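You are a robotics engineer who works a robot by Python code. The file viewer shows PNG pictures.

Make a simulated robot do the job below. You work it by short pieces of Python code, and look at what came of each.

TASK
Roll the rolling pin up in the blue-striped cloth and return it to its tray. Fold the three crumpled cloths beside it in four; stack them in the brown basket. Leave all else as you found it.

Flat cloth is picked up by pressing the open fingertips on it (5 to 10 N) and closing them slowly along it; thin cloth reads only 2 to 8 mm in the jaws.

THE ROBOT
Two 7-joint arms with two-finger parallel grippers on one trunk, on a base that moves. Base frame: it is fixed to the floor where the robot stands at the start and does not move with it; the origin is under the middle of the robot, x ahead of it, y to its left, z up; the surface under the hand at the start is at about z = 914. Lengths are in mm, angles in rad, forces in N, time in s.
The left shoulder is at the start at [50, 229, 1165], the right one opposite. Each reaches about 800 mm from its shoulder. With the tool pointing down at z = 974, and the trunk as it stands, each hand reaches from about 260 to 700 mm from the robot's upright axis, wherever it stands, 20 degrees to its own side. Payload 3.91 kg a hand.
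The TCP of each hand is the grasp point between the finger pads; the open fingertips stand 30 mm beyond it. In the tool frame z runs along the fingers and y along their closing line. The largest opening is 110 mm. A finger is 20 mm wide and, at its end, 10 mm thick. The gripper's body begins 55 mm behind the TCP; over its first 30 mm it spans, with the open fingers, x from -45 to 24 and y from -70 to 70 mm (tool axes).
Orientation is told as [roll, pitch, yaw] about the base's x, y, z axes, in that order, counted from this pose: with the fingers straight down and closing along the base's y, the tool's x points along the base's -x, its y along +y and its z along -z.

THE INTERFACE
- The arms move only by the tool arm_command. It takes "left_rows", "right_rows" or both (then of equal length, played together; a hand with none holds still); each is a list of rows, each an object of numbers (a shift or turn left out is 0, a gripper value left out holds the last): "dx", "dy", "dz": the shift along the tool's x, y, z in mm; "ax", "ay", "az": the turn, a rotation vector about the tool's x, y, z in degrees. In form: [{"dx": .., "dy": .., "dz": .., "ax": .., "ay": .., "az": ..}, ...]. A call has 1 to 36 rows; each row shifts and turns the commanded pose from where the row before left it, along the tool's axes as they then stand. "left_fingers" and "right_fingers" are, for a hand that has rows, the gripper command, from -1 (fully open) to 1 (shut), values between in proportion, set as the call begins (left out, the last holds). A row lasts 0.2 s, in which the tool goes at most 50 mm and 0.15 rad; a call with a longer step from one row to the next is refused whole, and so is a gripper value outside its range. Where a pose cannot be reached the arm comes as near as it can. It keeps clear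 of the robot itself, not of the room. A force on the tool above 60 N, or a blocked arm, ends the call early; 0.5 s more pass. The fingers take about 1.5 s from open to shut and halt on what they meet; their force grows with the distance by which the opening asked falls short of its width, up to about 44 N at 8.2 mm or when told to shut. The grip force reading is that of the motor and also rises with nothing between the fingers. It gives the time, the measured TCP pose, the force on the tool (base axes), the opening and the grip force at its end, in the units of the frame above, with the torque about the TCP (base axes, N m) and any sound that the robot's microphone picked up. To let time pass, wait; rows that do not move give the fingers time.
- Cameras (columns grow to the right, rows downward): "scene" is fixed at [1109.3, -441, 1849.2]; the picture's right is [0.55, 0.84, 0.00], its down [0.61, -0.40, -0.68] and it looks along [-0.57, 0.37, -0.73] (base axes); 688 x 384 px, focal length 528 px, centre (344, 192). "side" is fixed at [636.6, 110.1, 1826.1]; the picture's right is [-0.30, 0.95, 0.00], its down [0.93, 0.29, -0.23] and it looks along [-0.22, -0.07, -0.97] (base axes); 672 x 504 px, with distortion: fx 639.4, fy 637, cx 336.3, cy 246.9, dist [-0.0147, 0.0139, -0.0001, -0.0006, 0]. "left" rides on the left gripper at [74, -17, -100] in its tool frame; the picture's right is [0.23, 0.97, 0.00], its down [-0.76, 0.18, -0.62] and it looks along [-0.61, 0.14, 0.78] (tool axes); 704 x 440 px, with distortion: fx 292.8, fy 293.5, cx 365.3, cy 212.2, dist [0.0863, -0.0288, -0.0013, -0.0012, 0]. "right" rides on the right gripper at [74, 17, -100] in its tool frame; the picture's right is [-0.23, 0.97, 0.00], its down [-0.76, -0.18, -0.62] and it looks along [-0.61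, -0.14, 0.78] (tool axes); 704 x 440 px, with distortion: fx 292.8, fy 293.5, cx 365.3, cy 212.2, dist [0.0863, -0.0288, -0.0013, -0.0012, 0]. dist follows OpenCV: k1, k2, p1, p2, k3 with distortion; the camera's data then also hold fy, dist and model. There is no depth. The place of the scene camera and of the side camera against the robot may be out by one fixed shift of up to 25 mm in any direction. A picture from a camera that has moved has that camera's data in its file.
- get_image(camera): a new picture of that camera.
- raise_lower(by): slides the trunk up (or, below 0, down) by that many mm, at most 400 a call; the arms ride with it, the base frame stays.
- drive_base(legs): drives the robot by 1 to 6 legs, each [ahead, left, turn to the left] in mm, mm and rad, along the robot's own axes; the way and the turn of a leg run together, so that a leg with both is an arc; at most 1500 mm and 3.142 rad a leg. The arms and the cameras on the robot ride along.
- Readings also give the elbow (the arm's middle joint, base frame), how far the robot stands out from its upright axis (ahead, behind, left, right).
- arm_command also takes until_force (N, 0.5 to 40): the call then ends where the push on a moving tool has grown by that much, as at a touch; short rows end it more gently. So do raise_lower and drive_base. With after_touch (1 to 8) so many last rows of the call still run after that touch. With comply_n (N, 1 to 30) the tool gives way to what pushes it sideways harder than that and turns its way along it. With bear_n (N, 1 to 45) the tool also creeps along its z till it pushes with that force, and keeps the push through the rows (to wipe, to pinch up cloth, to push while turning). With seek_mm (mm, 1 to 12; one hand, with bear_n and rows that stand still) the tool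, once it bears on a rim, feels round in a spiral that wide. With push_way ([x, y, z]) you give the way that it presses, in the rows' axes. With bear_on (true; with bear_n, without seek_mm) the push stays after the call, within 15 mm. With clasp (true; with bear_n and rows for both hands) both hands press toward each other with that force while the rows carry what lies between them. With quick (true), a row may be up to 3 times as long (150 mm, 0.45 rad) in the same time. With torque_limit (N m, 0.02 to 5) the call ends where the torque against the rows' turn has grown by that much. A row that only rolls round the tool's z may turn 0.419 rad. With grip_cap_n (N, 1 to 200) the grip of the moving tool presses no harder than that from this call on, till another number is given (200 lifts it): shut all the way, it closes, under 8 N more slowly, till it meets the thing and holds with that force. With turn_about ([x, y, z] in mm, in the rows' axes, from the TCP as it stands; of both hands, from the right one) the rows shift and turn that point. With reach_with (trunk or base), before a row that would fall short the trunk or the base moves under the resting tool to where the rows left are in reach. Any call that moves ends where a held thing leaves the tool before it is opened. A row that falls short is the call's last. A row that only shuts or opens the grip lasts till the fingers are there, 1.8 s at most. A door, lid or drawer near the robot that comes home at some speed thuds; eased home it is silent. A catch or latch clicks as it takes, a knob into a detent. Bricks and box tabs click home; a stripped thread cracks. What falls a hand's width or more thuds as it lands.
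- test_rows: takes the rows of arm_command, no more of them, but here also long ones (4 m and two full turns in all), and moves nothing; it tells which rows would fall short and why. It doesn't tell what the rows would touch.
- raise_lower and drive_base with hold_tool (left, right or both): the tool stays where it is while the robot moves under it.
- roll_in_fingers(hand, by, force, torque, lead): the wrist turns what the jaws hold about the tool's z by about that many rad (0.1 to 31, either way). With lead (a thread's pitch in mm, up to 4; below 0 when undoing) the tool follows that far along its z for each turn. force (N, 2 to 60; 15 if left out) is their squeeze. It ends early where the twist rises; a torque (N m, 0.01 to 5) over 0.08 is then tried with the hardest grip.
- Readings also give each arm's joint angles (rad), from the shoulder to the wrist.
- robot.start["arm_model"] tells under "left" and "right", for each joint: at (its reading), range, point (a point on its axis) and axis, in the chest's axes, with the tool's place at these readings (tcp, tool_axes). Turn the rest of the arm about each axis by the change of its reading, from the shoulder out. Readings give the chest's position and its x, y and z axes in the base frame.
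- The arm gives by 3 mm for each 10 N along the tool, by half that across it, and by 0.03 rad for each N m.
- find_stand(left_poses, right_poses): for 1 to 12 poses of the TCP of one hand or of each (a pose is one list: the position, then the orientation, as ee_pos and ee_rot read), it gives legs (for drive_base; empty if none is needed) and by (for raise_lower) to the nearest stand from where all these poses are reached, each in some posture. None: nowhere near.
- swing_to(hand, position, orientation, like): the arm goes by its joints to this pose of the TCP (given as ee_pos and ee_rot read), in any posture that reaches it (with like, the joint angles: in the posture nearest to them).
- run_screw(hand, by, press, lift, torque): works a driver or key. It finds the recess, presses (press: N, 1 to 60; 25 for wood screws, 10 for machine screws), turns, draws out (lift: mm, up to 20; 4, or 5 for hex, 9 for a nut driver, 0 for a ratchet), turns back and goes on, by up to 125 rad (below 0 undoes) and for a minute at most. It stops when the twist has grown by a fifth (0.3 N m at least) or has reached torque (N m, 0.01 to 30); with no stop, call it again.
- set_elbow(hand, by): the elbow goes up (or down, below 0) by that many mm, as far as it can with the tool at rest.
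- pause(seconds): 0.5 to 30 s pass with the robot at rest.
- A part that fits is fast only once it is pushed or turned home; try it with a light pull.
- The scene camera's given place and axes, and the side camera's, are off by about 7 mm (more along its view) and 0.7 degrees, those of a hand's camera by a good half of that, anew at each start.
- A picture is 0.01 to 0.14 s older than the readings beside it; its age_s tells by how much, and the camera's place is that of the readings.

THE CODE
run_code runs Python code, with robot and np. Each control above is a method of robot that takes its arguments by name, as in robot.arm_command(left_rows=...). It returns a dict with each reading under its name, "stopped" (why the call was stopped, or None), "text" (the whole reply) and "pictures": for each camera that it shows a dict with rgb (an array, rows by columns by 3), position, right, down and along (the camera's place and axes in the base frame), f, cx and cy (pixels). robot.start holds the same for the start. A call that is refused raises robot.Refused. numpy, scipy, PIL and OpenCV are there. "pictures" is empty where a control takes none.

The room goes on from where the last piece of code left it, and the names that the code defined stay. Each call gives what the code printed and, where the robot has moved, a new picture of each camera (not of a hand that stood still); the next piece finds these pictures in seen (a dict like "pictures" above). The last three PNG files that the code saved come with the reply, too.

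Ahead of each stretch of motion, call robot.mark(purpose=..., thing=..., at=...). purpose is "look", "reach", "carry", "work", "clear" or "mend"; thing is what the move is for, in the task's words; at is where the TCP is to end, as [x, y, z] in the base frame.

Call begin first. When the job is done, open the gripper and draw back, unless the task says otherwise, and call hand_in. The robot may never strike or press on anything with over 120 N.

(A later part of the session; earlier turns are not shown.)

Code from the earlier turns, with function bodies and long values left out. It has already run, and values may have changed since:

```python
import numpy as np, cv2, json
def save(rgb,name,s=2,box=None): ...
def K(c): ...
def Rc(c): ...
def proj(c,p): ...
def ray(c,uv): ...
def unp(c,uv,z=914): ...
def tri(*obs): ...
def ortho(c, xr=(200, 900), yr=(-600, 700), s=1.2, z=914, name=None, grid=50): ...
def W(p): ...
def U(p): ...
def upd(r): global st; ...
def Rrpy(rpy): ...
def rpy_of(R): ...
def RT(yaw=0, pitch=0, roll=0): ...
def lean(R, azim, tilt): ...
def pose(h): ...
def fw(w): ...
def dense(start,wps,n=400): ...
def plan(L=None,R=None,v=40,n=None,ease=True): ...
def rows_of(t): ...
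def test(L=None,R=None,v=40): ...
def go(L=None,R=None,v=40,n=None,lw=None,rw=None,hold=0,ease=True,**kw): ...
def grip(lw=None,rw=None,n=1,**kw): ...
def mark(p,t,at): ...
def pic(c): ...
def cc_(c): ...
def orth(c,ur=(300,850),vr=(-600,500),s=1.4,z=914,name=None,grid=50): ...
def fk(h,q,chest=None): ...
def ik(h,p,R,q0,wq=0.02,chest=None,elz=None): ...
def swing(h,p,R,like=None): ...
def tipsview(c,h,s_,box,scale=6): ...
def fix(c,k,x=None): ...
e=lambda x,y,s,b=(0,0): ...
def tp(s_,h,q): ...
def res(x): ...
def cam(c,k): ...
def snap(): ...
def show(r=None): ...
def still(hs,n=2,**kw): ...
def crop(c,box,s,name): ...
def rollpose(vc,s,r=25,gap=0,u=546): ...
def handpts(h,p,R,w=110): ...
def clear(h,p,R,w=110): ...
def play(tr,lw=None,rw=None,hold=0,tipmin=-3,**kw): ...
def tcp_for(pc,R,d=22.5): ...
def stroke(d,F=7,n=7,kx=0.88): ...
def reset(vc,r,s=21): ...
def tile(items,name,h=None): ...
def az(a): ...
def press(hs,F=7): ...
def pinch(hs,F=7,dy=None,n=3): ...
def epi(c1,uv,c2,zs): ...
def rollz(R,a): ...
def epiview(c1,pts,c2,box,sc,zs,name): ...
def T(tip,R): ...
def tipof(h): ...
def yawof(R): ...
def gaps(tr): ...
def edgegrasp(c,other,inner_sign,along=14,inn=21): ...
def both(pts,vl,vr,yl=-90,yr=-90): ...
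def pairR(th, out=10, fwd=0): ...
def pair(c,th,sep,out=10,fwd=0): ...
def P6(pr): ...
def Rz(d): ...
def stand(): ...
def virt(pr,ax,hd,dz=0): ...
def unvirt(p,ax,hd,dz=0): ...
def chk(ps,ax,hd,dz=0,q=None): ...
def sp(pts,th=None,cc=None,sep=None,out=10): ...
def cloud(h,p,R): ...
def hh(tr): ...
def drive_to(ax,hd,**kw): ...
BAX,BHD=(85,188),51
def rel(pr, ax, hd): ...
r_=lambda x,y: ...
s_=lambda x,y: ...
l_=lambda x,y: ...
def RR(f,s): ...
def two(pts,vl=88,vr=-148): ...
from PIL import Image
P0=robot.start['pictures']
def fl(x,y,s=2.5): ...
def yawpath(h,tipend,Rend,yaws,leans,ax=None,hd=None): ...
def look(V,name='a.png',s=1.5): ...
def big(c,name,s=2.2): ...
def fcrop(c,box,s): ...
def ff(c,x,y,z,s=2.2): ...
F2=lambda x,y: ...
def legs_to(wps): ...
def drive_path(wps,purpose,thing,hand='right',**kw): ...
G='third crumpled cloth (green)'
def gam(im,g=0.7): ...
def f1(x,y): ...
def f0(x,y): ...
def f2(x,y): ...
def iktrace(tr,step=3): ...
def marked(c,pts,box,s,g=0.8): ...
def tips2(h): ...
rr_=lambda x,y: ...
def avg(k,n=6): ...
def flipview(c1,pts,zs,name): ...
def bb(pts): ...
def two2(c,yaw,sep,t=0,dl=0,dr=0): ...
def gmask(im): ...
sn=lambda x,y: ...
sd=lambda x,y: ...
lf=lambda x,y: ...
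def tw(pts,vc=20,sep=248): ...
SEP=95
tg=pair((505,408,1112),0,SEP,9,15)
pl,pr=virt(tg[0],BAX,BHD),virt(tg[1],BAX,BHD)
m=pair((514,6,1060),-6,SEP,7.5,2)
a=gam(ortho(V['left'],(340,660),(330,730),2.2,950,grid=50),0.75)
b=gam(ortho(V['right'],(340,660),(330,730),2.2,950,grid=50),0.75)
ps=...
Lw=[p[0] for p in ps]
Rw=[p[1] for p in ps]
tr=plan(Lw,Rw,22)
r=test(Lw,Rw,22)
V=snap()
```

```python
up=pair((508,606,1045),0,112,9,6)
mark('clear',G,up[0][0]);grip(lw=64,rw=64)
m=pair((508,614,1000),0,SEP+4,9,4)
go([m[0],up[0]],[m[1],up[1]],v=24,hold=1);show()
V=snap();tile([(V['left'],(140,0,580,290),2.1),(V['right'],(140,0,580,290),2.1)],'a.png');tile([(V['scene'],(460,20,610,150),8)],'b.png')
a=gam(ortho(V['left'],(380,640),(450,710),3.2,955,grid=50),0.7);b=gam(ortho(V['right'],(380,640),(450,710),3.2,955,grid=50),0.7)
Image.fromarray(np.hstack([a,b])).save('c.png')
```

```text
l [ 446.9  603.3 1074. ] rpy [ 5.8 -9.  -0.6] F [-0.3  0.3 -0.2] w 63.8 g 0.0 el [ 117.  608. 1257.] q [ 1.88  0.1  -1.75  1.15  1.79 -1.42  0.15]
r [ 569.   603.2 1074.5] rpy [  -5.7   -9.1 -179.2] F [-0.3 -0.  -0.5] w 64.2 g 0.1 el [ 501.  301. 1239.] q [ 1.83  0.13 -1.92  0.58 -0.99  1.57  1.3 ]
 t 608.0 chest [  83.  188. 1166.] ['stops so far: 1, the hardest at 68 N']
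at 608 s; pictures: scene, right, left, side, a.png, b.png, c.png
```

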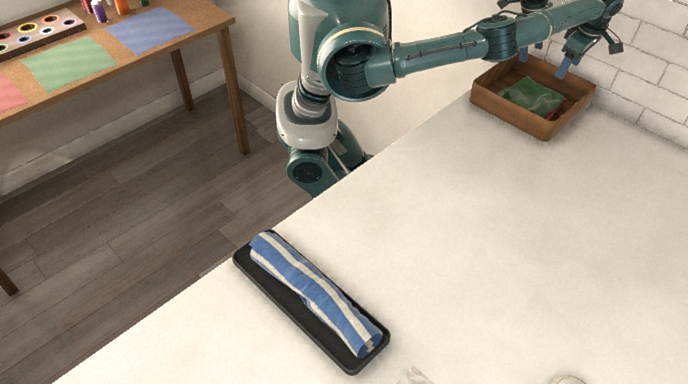

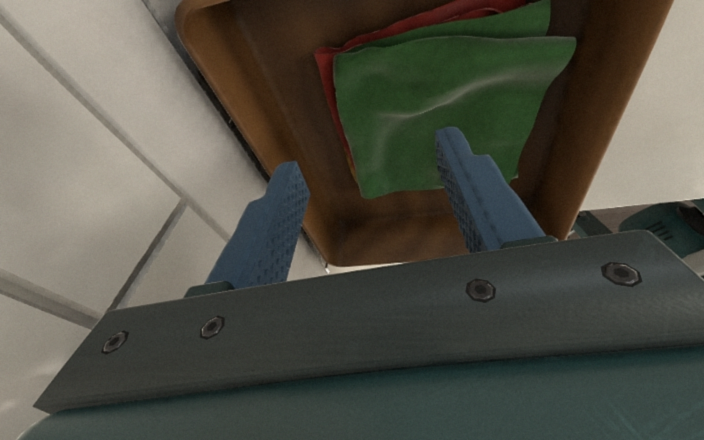

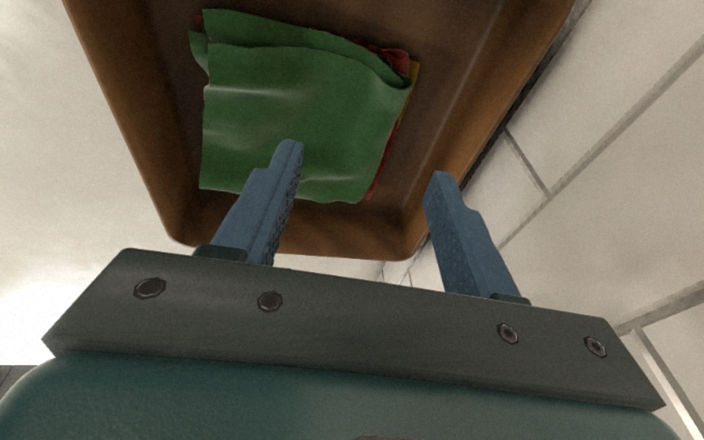

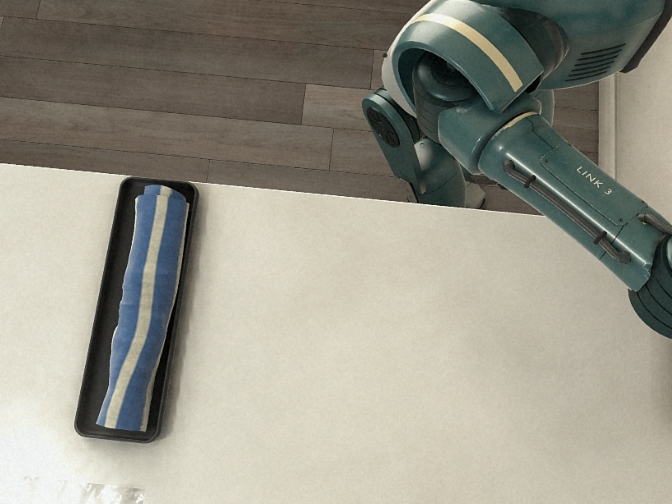

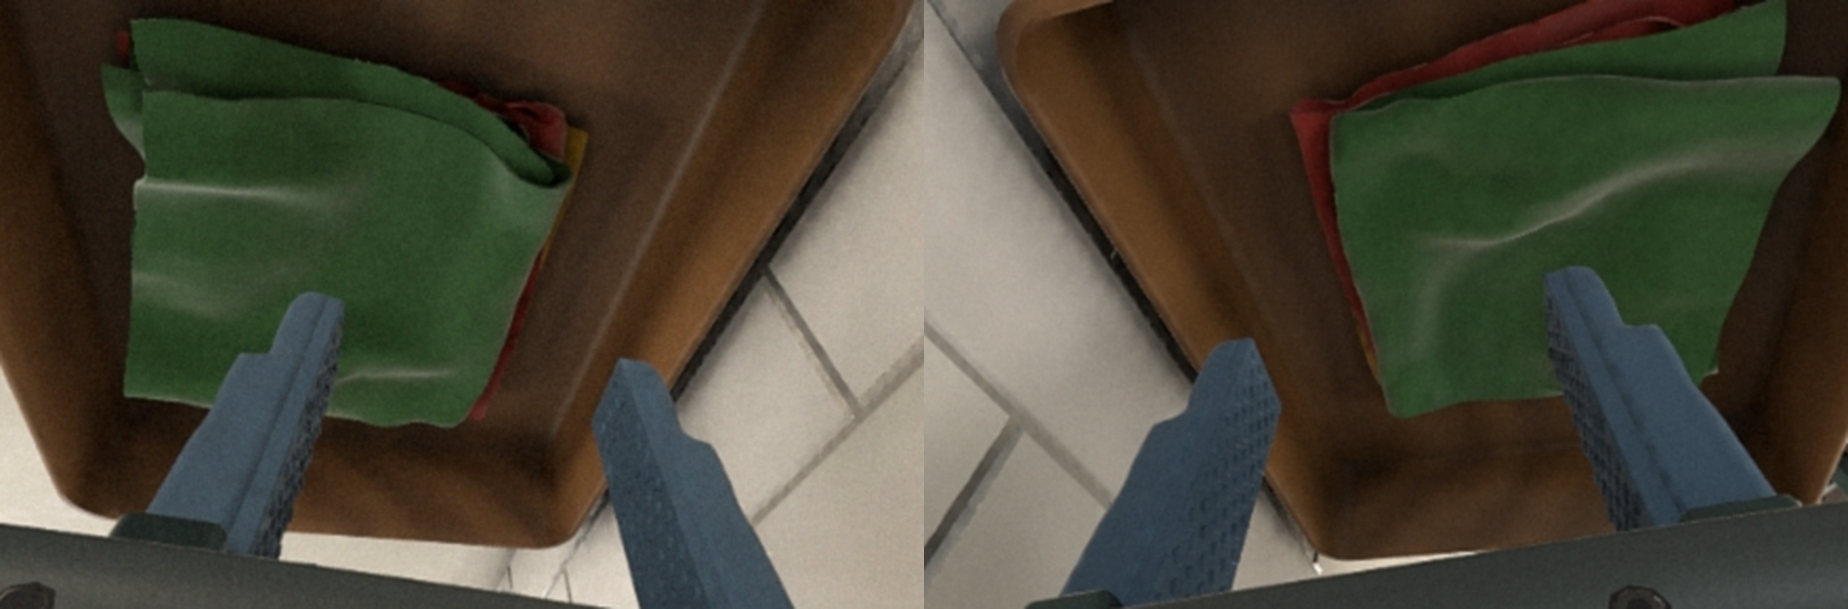

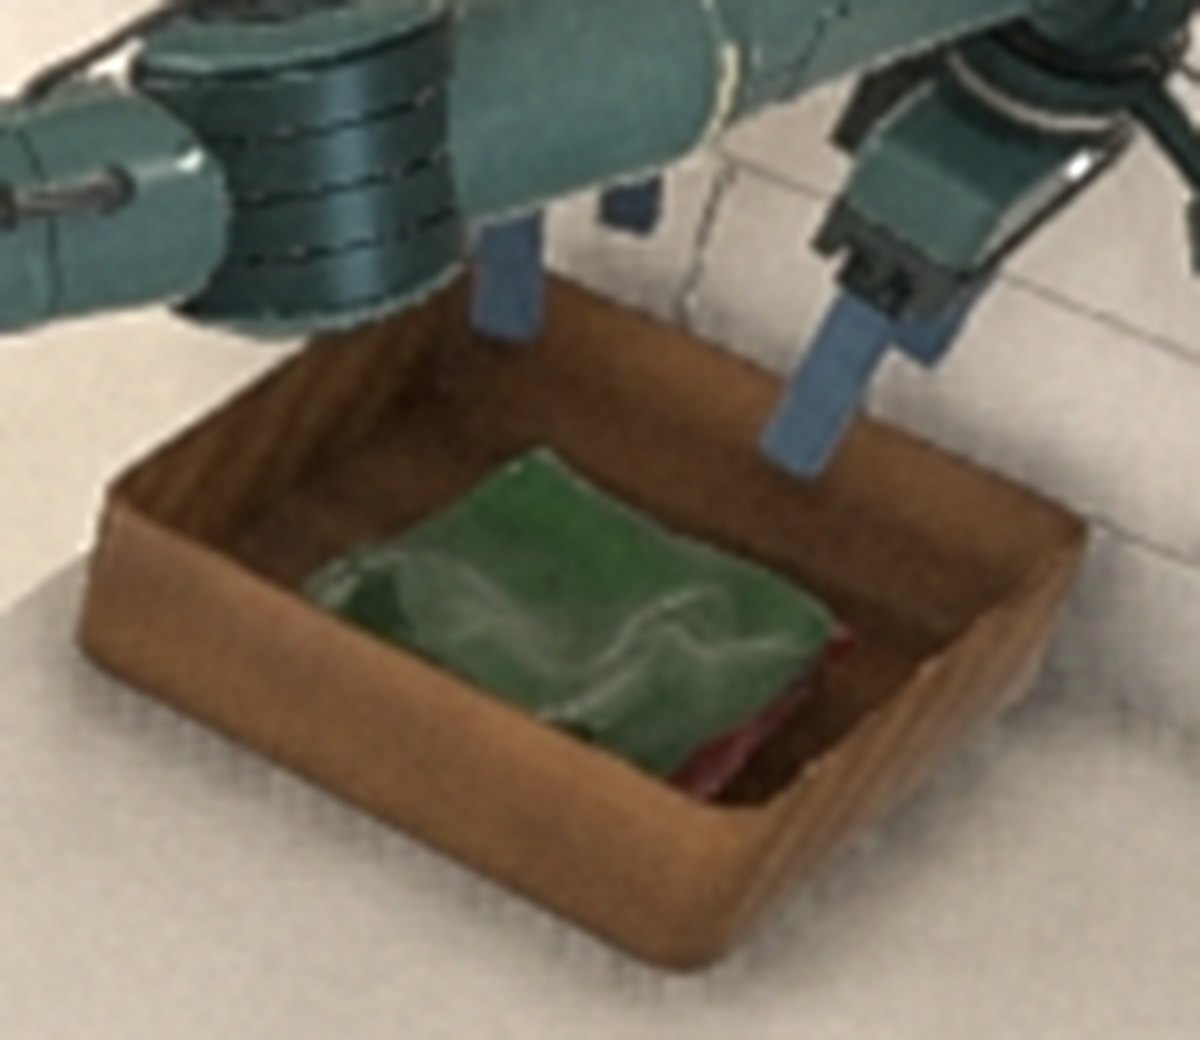

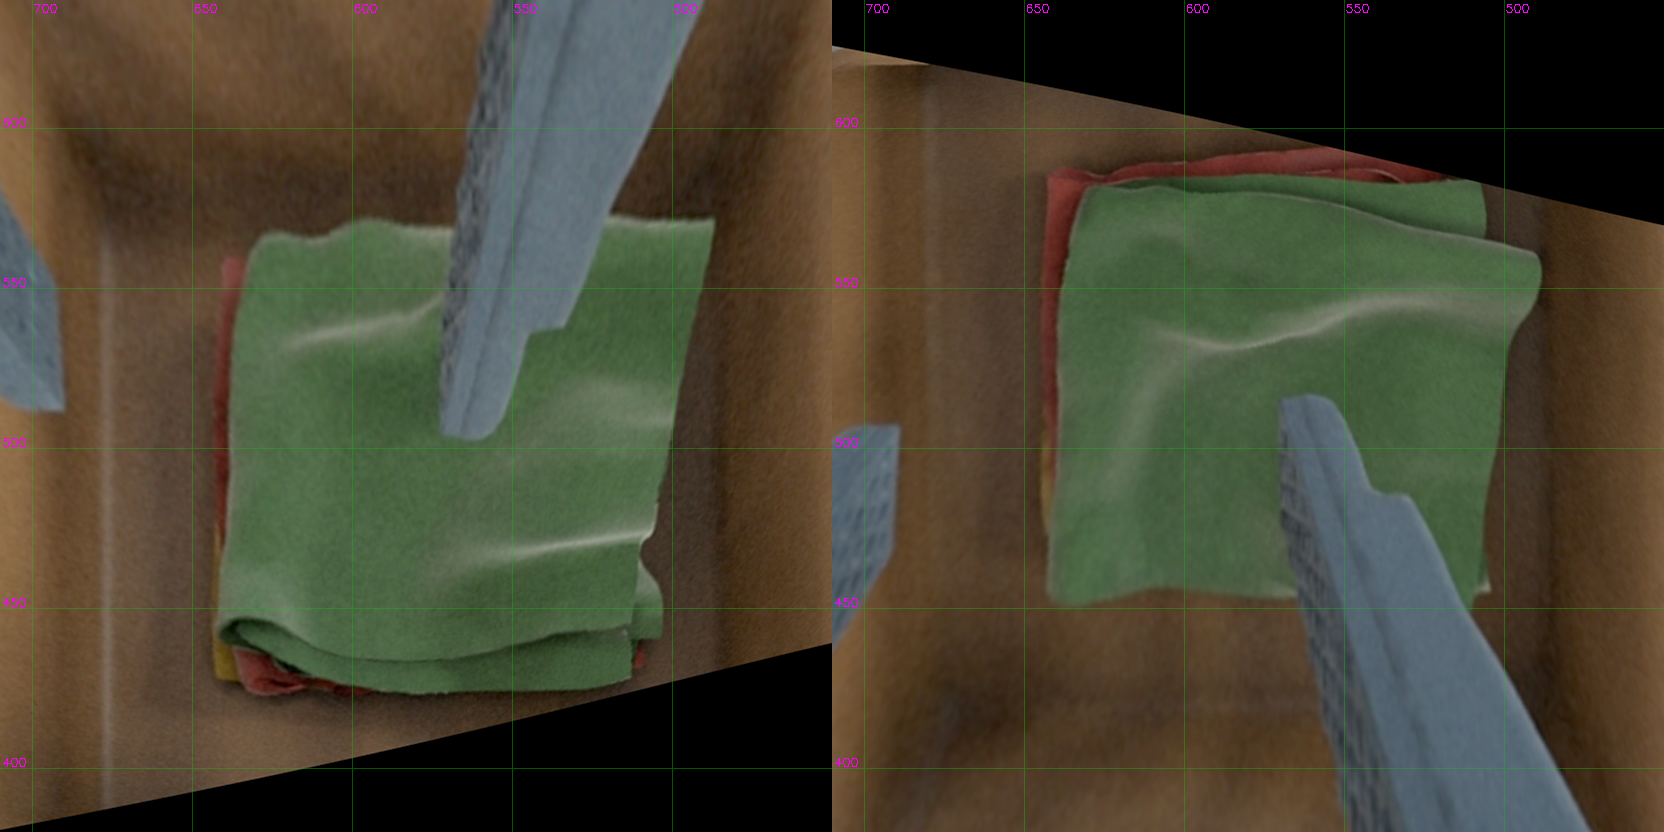

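```python
Lw=[T((420,420,1120),lean(RT(0),20,8))];Rw=[T((570,330,1120),lean(RT(-172),120,8))]
tr=plan(Lw,Rw,40);print(hh(tr));iktrace(tr,3);r=test(Lw,Rw,40)
if 'every row' in r['text'] and min(hh(tr))>15:
    mark('clear','stack of folded cloths in the brown basket',Lw[0][0]);play(tr,lw=110,rw=110,hold=1);show()
V=snap()
a=np.vstack([P0['scene']['rgb'],V['scene']['rgb']]);Image.fromarray(a).resize((1204,1344),Image.LANCZOS).save('a.png')
tile([(P0['side'],(50,150,250,470),3),(V['side'],(50,150,250,470),3),(V['scene'],(220,210,400,384),4)],'b.png')
```

```text
[50, 52, 53, 56, 58, 60, 62, 64, 66, 68, 69]
0 | [ 1.88  0.1  -1.75  1.15  1.79 -1.42  0.15] 0.0 0.0 el[ 118.  608. 1257.] p[ 447.  603. 1074.] | [ 1.83  0.13 -1.92  0.58 -0.99  1.57  1.29] 0.0 0.0 el[ 500.  302. 1239.] p[ 569.  603. 1074.]
3 | [ 1.93  0.08 -1.72  1.27  1.83 -1.45  0.28] 0.0 0.0 el[ 117.  602. 1274.] p[ 439.  555. 1094.] | [ 1.97  0.45 -1.93  1.12 -1.03  1.48  1.44] 0.0 0.0 el[ 553.  215. 1272.] p[ 570.  531. 1094.]
6 | [ 2.01  0.04 -1.66  1.38  1.89 -1.49  0.44] 0.0 0.0 el[ 122.  586. 1296.] p[ 428.  489. 1121.] | [ 2.13  0.77 -1.94  1.54 -1.08  1.51  1.5 ] 0.0 0.0 el[ 578.  111. 1285.] p[ 571.  431. 1121.]
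9 | [ 2.08 -0.03 -1.6   1.43  1.96 -1.52  0.57] 0.0 0.0 el[ 131.  564. 1315.] p[ 417.  426. 1147.] | [ 2.28  1.05 -1.92  1.8  -1.11  1.64  1.48] 0.0 0.0 el[ 579.   22. 1271.] p[ 572.  338. 1147.]
10 | [ 2.09 -0.04 -1.59  1.43  1.97 -1.52  0.59] 0.0 0.0 el[ 132.  561. 1318.] p[ 416.  419. 1150.] | [ 2.3   1.09 -1.92  1.82 -1.11  1.66  1.48] 0.0 0.0 el[ 577.   11. 1268.] p[ 572.  326. 1150.]
every row is in reach
l [ 415.7  419.  1150. ] rpy [ 2.6 -7.6 -0.4] F [-0.2  0.   0. ] w 110.0 g 0.1 el [ 131.  561. 1319.] q [ 2.09 -0.04 -1.59  1.44  1.98 -1.52  0.58]
r [ 572.5  325.8 1148.5] rpy [  -7.7   -2.7 -171.8] F [ 0.3 -0.1 -0.3] w 110.0 g 0.0 el [ 576.    9. 1272.] q [ 2.33  1.09 -1.97  1.83 -1.11  1.63  1.47]
 t 610.4 chest [  83.  189. 1167.] ['stops so far: 1, the hardest at 68 N']
at 610 s; pictures: scene, right, left, side, a.png, b.png
```

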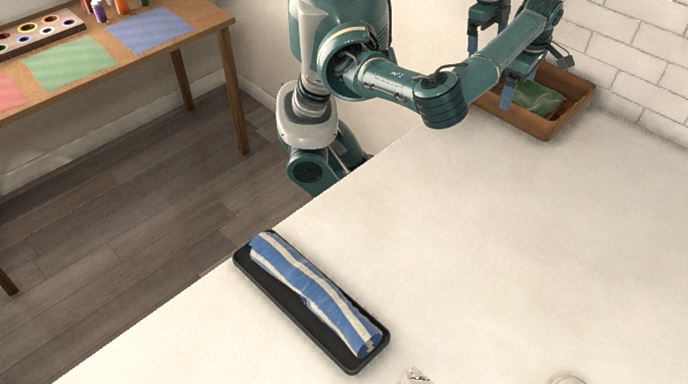

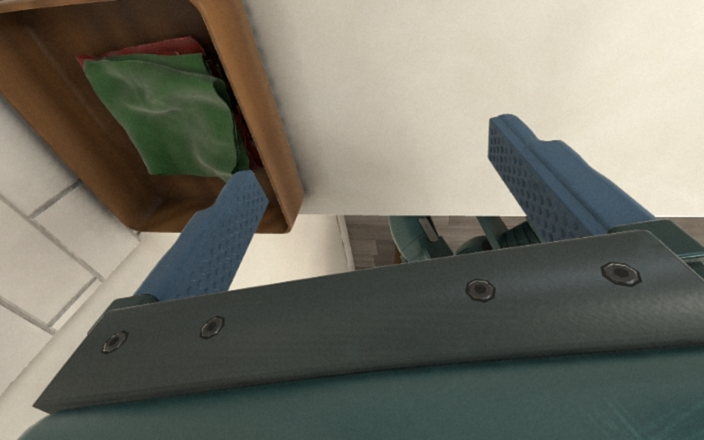

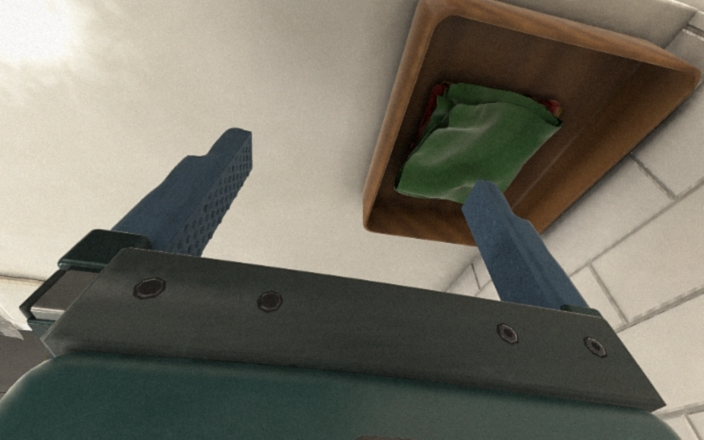

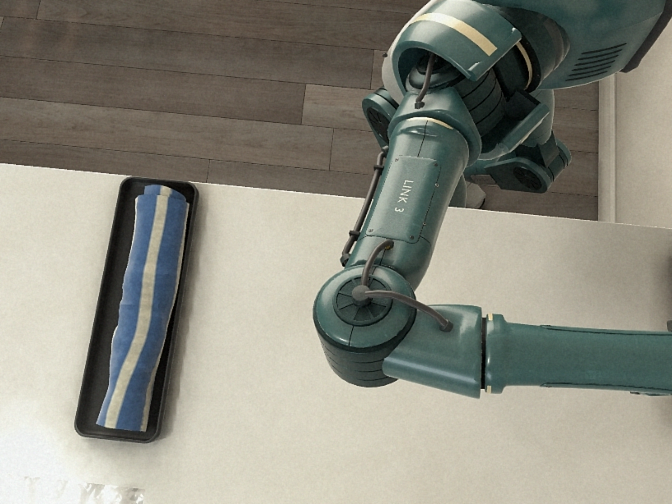

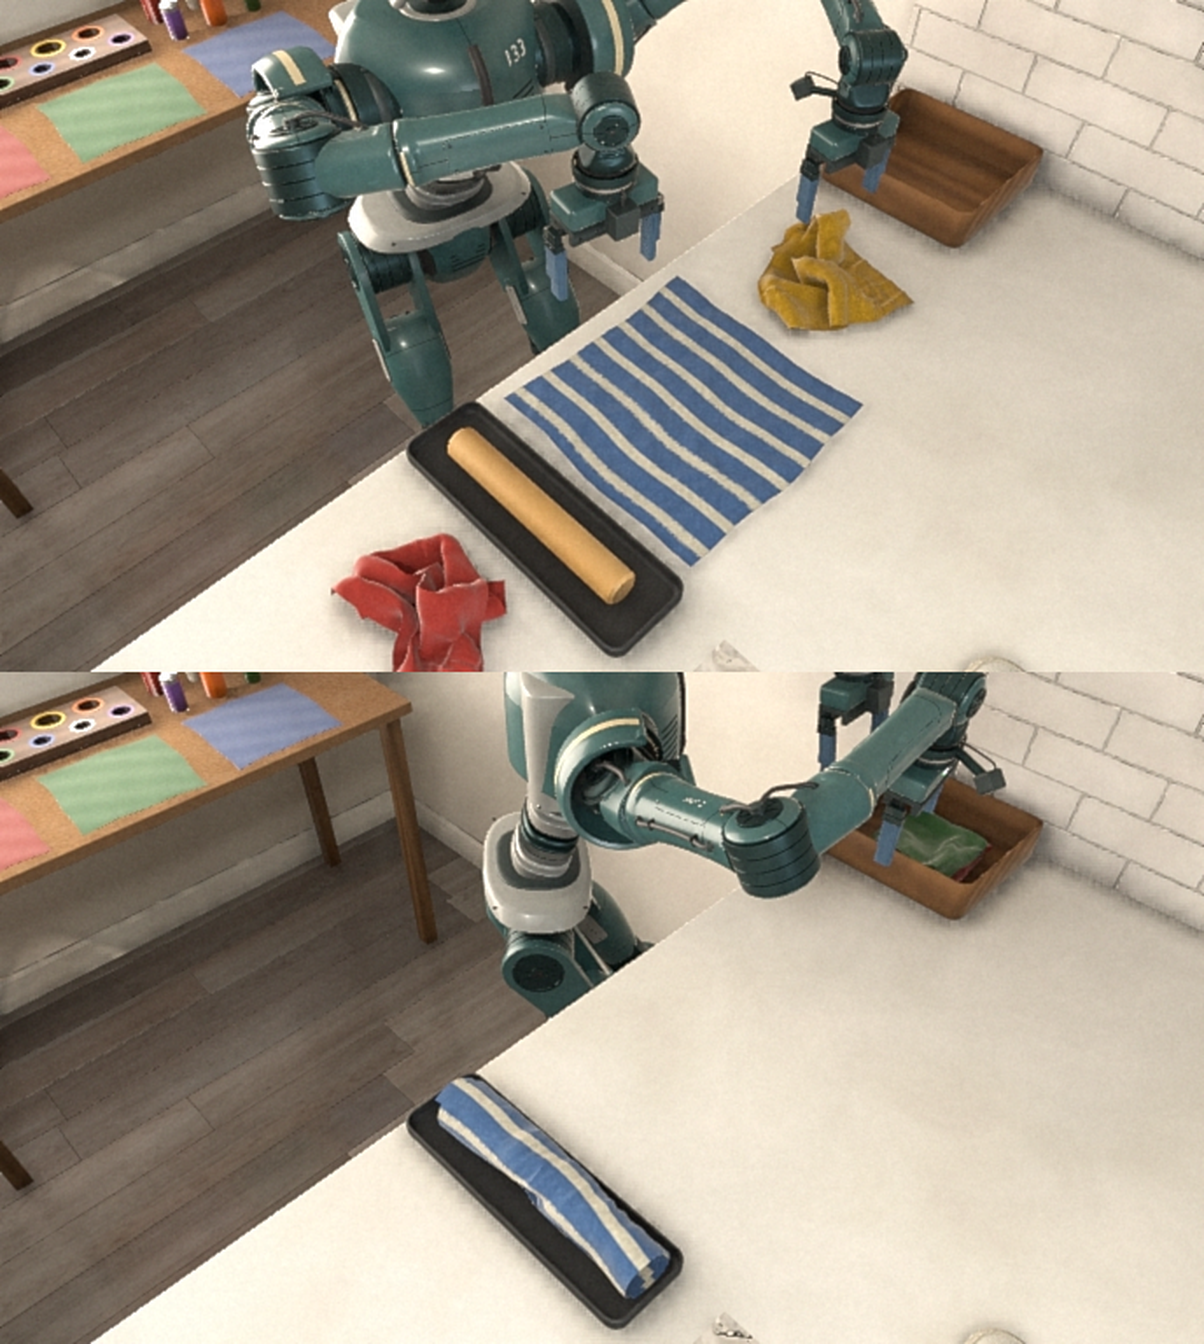

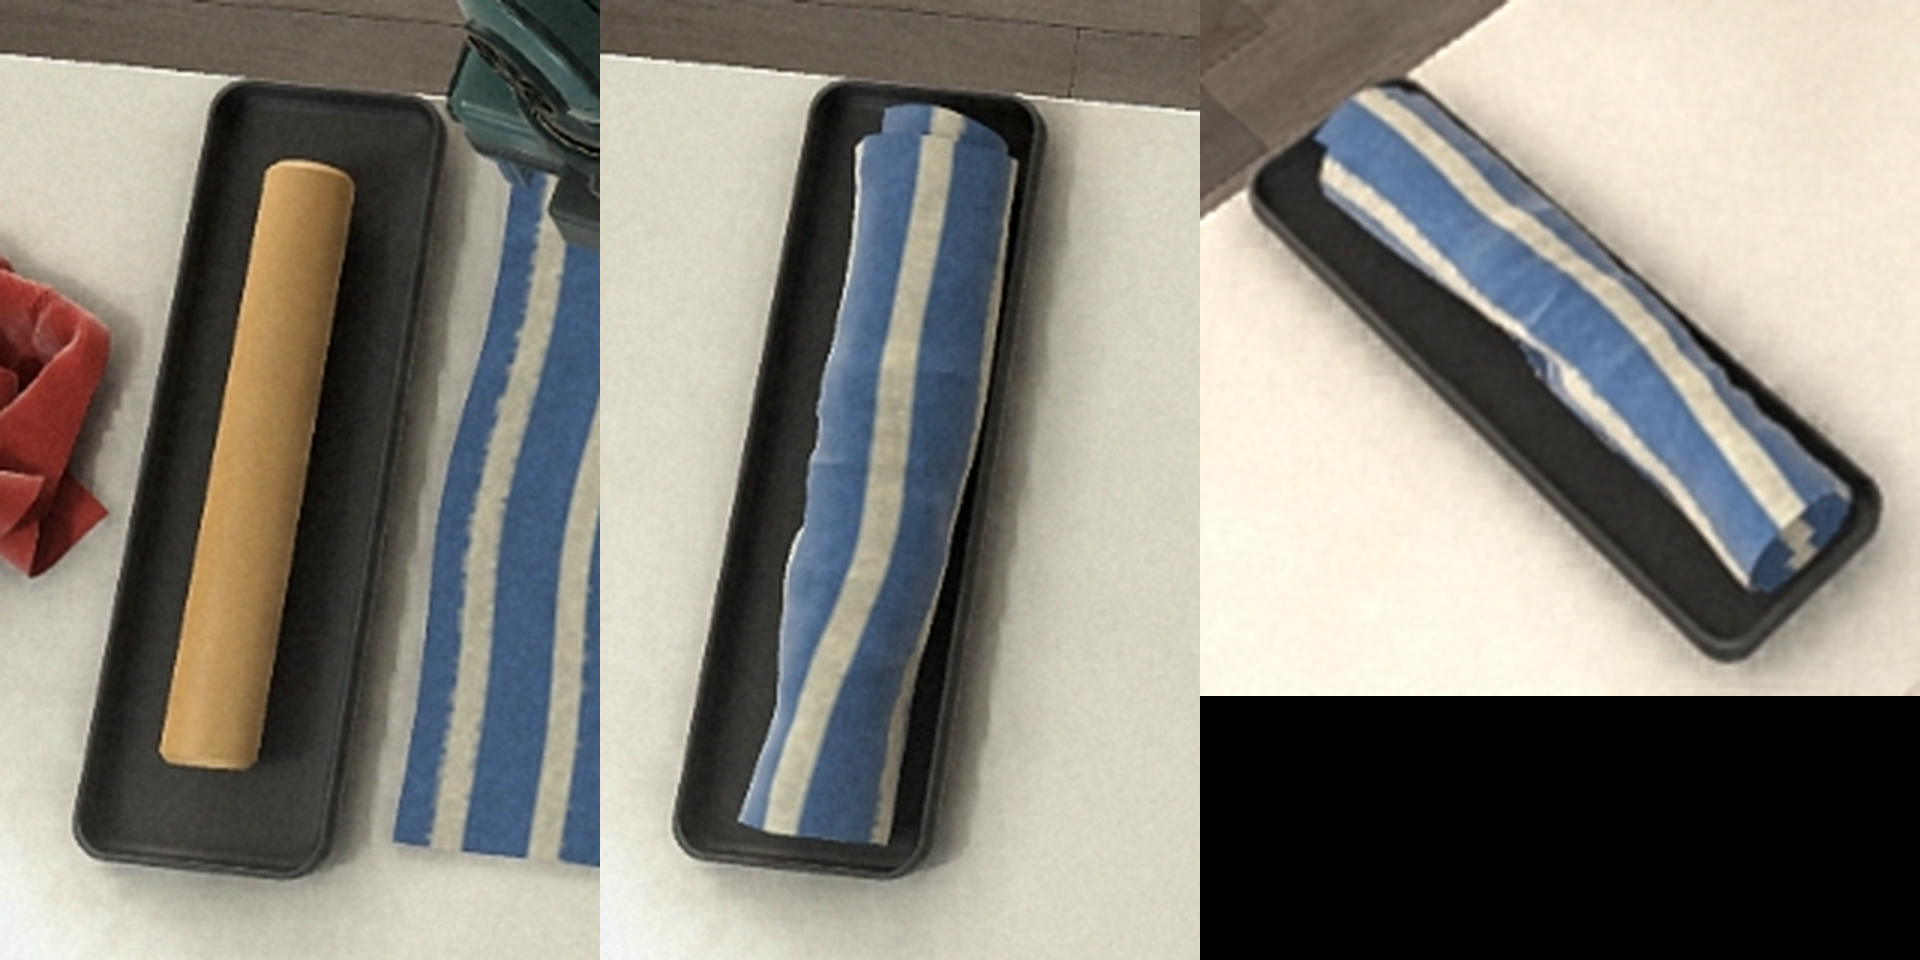

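Request:
hand_in()

```text
Handed in.
```

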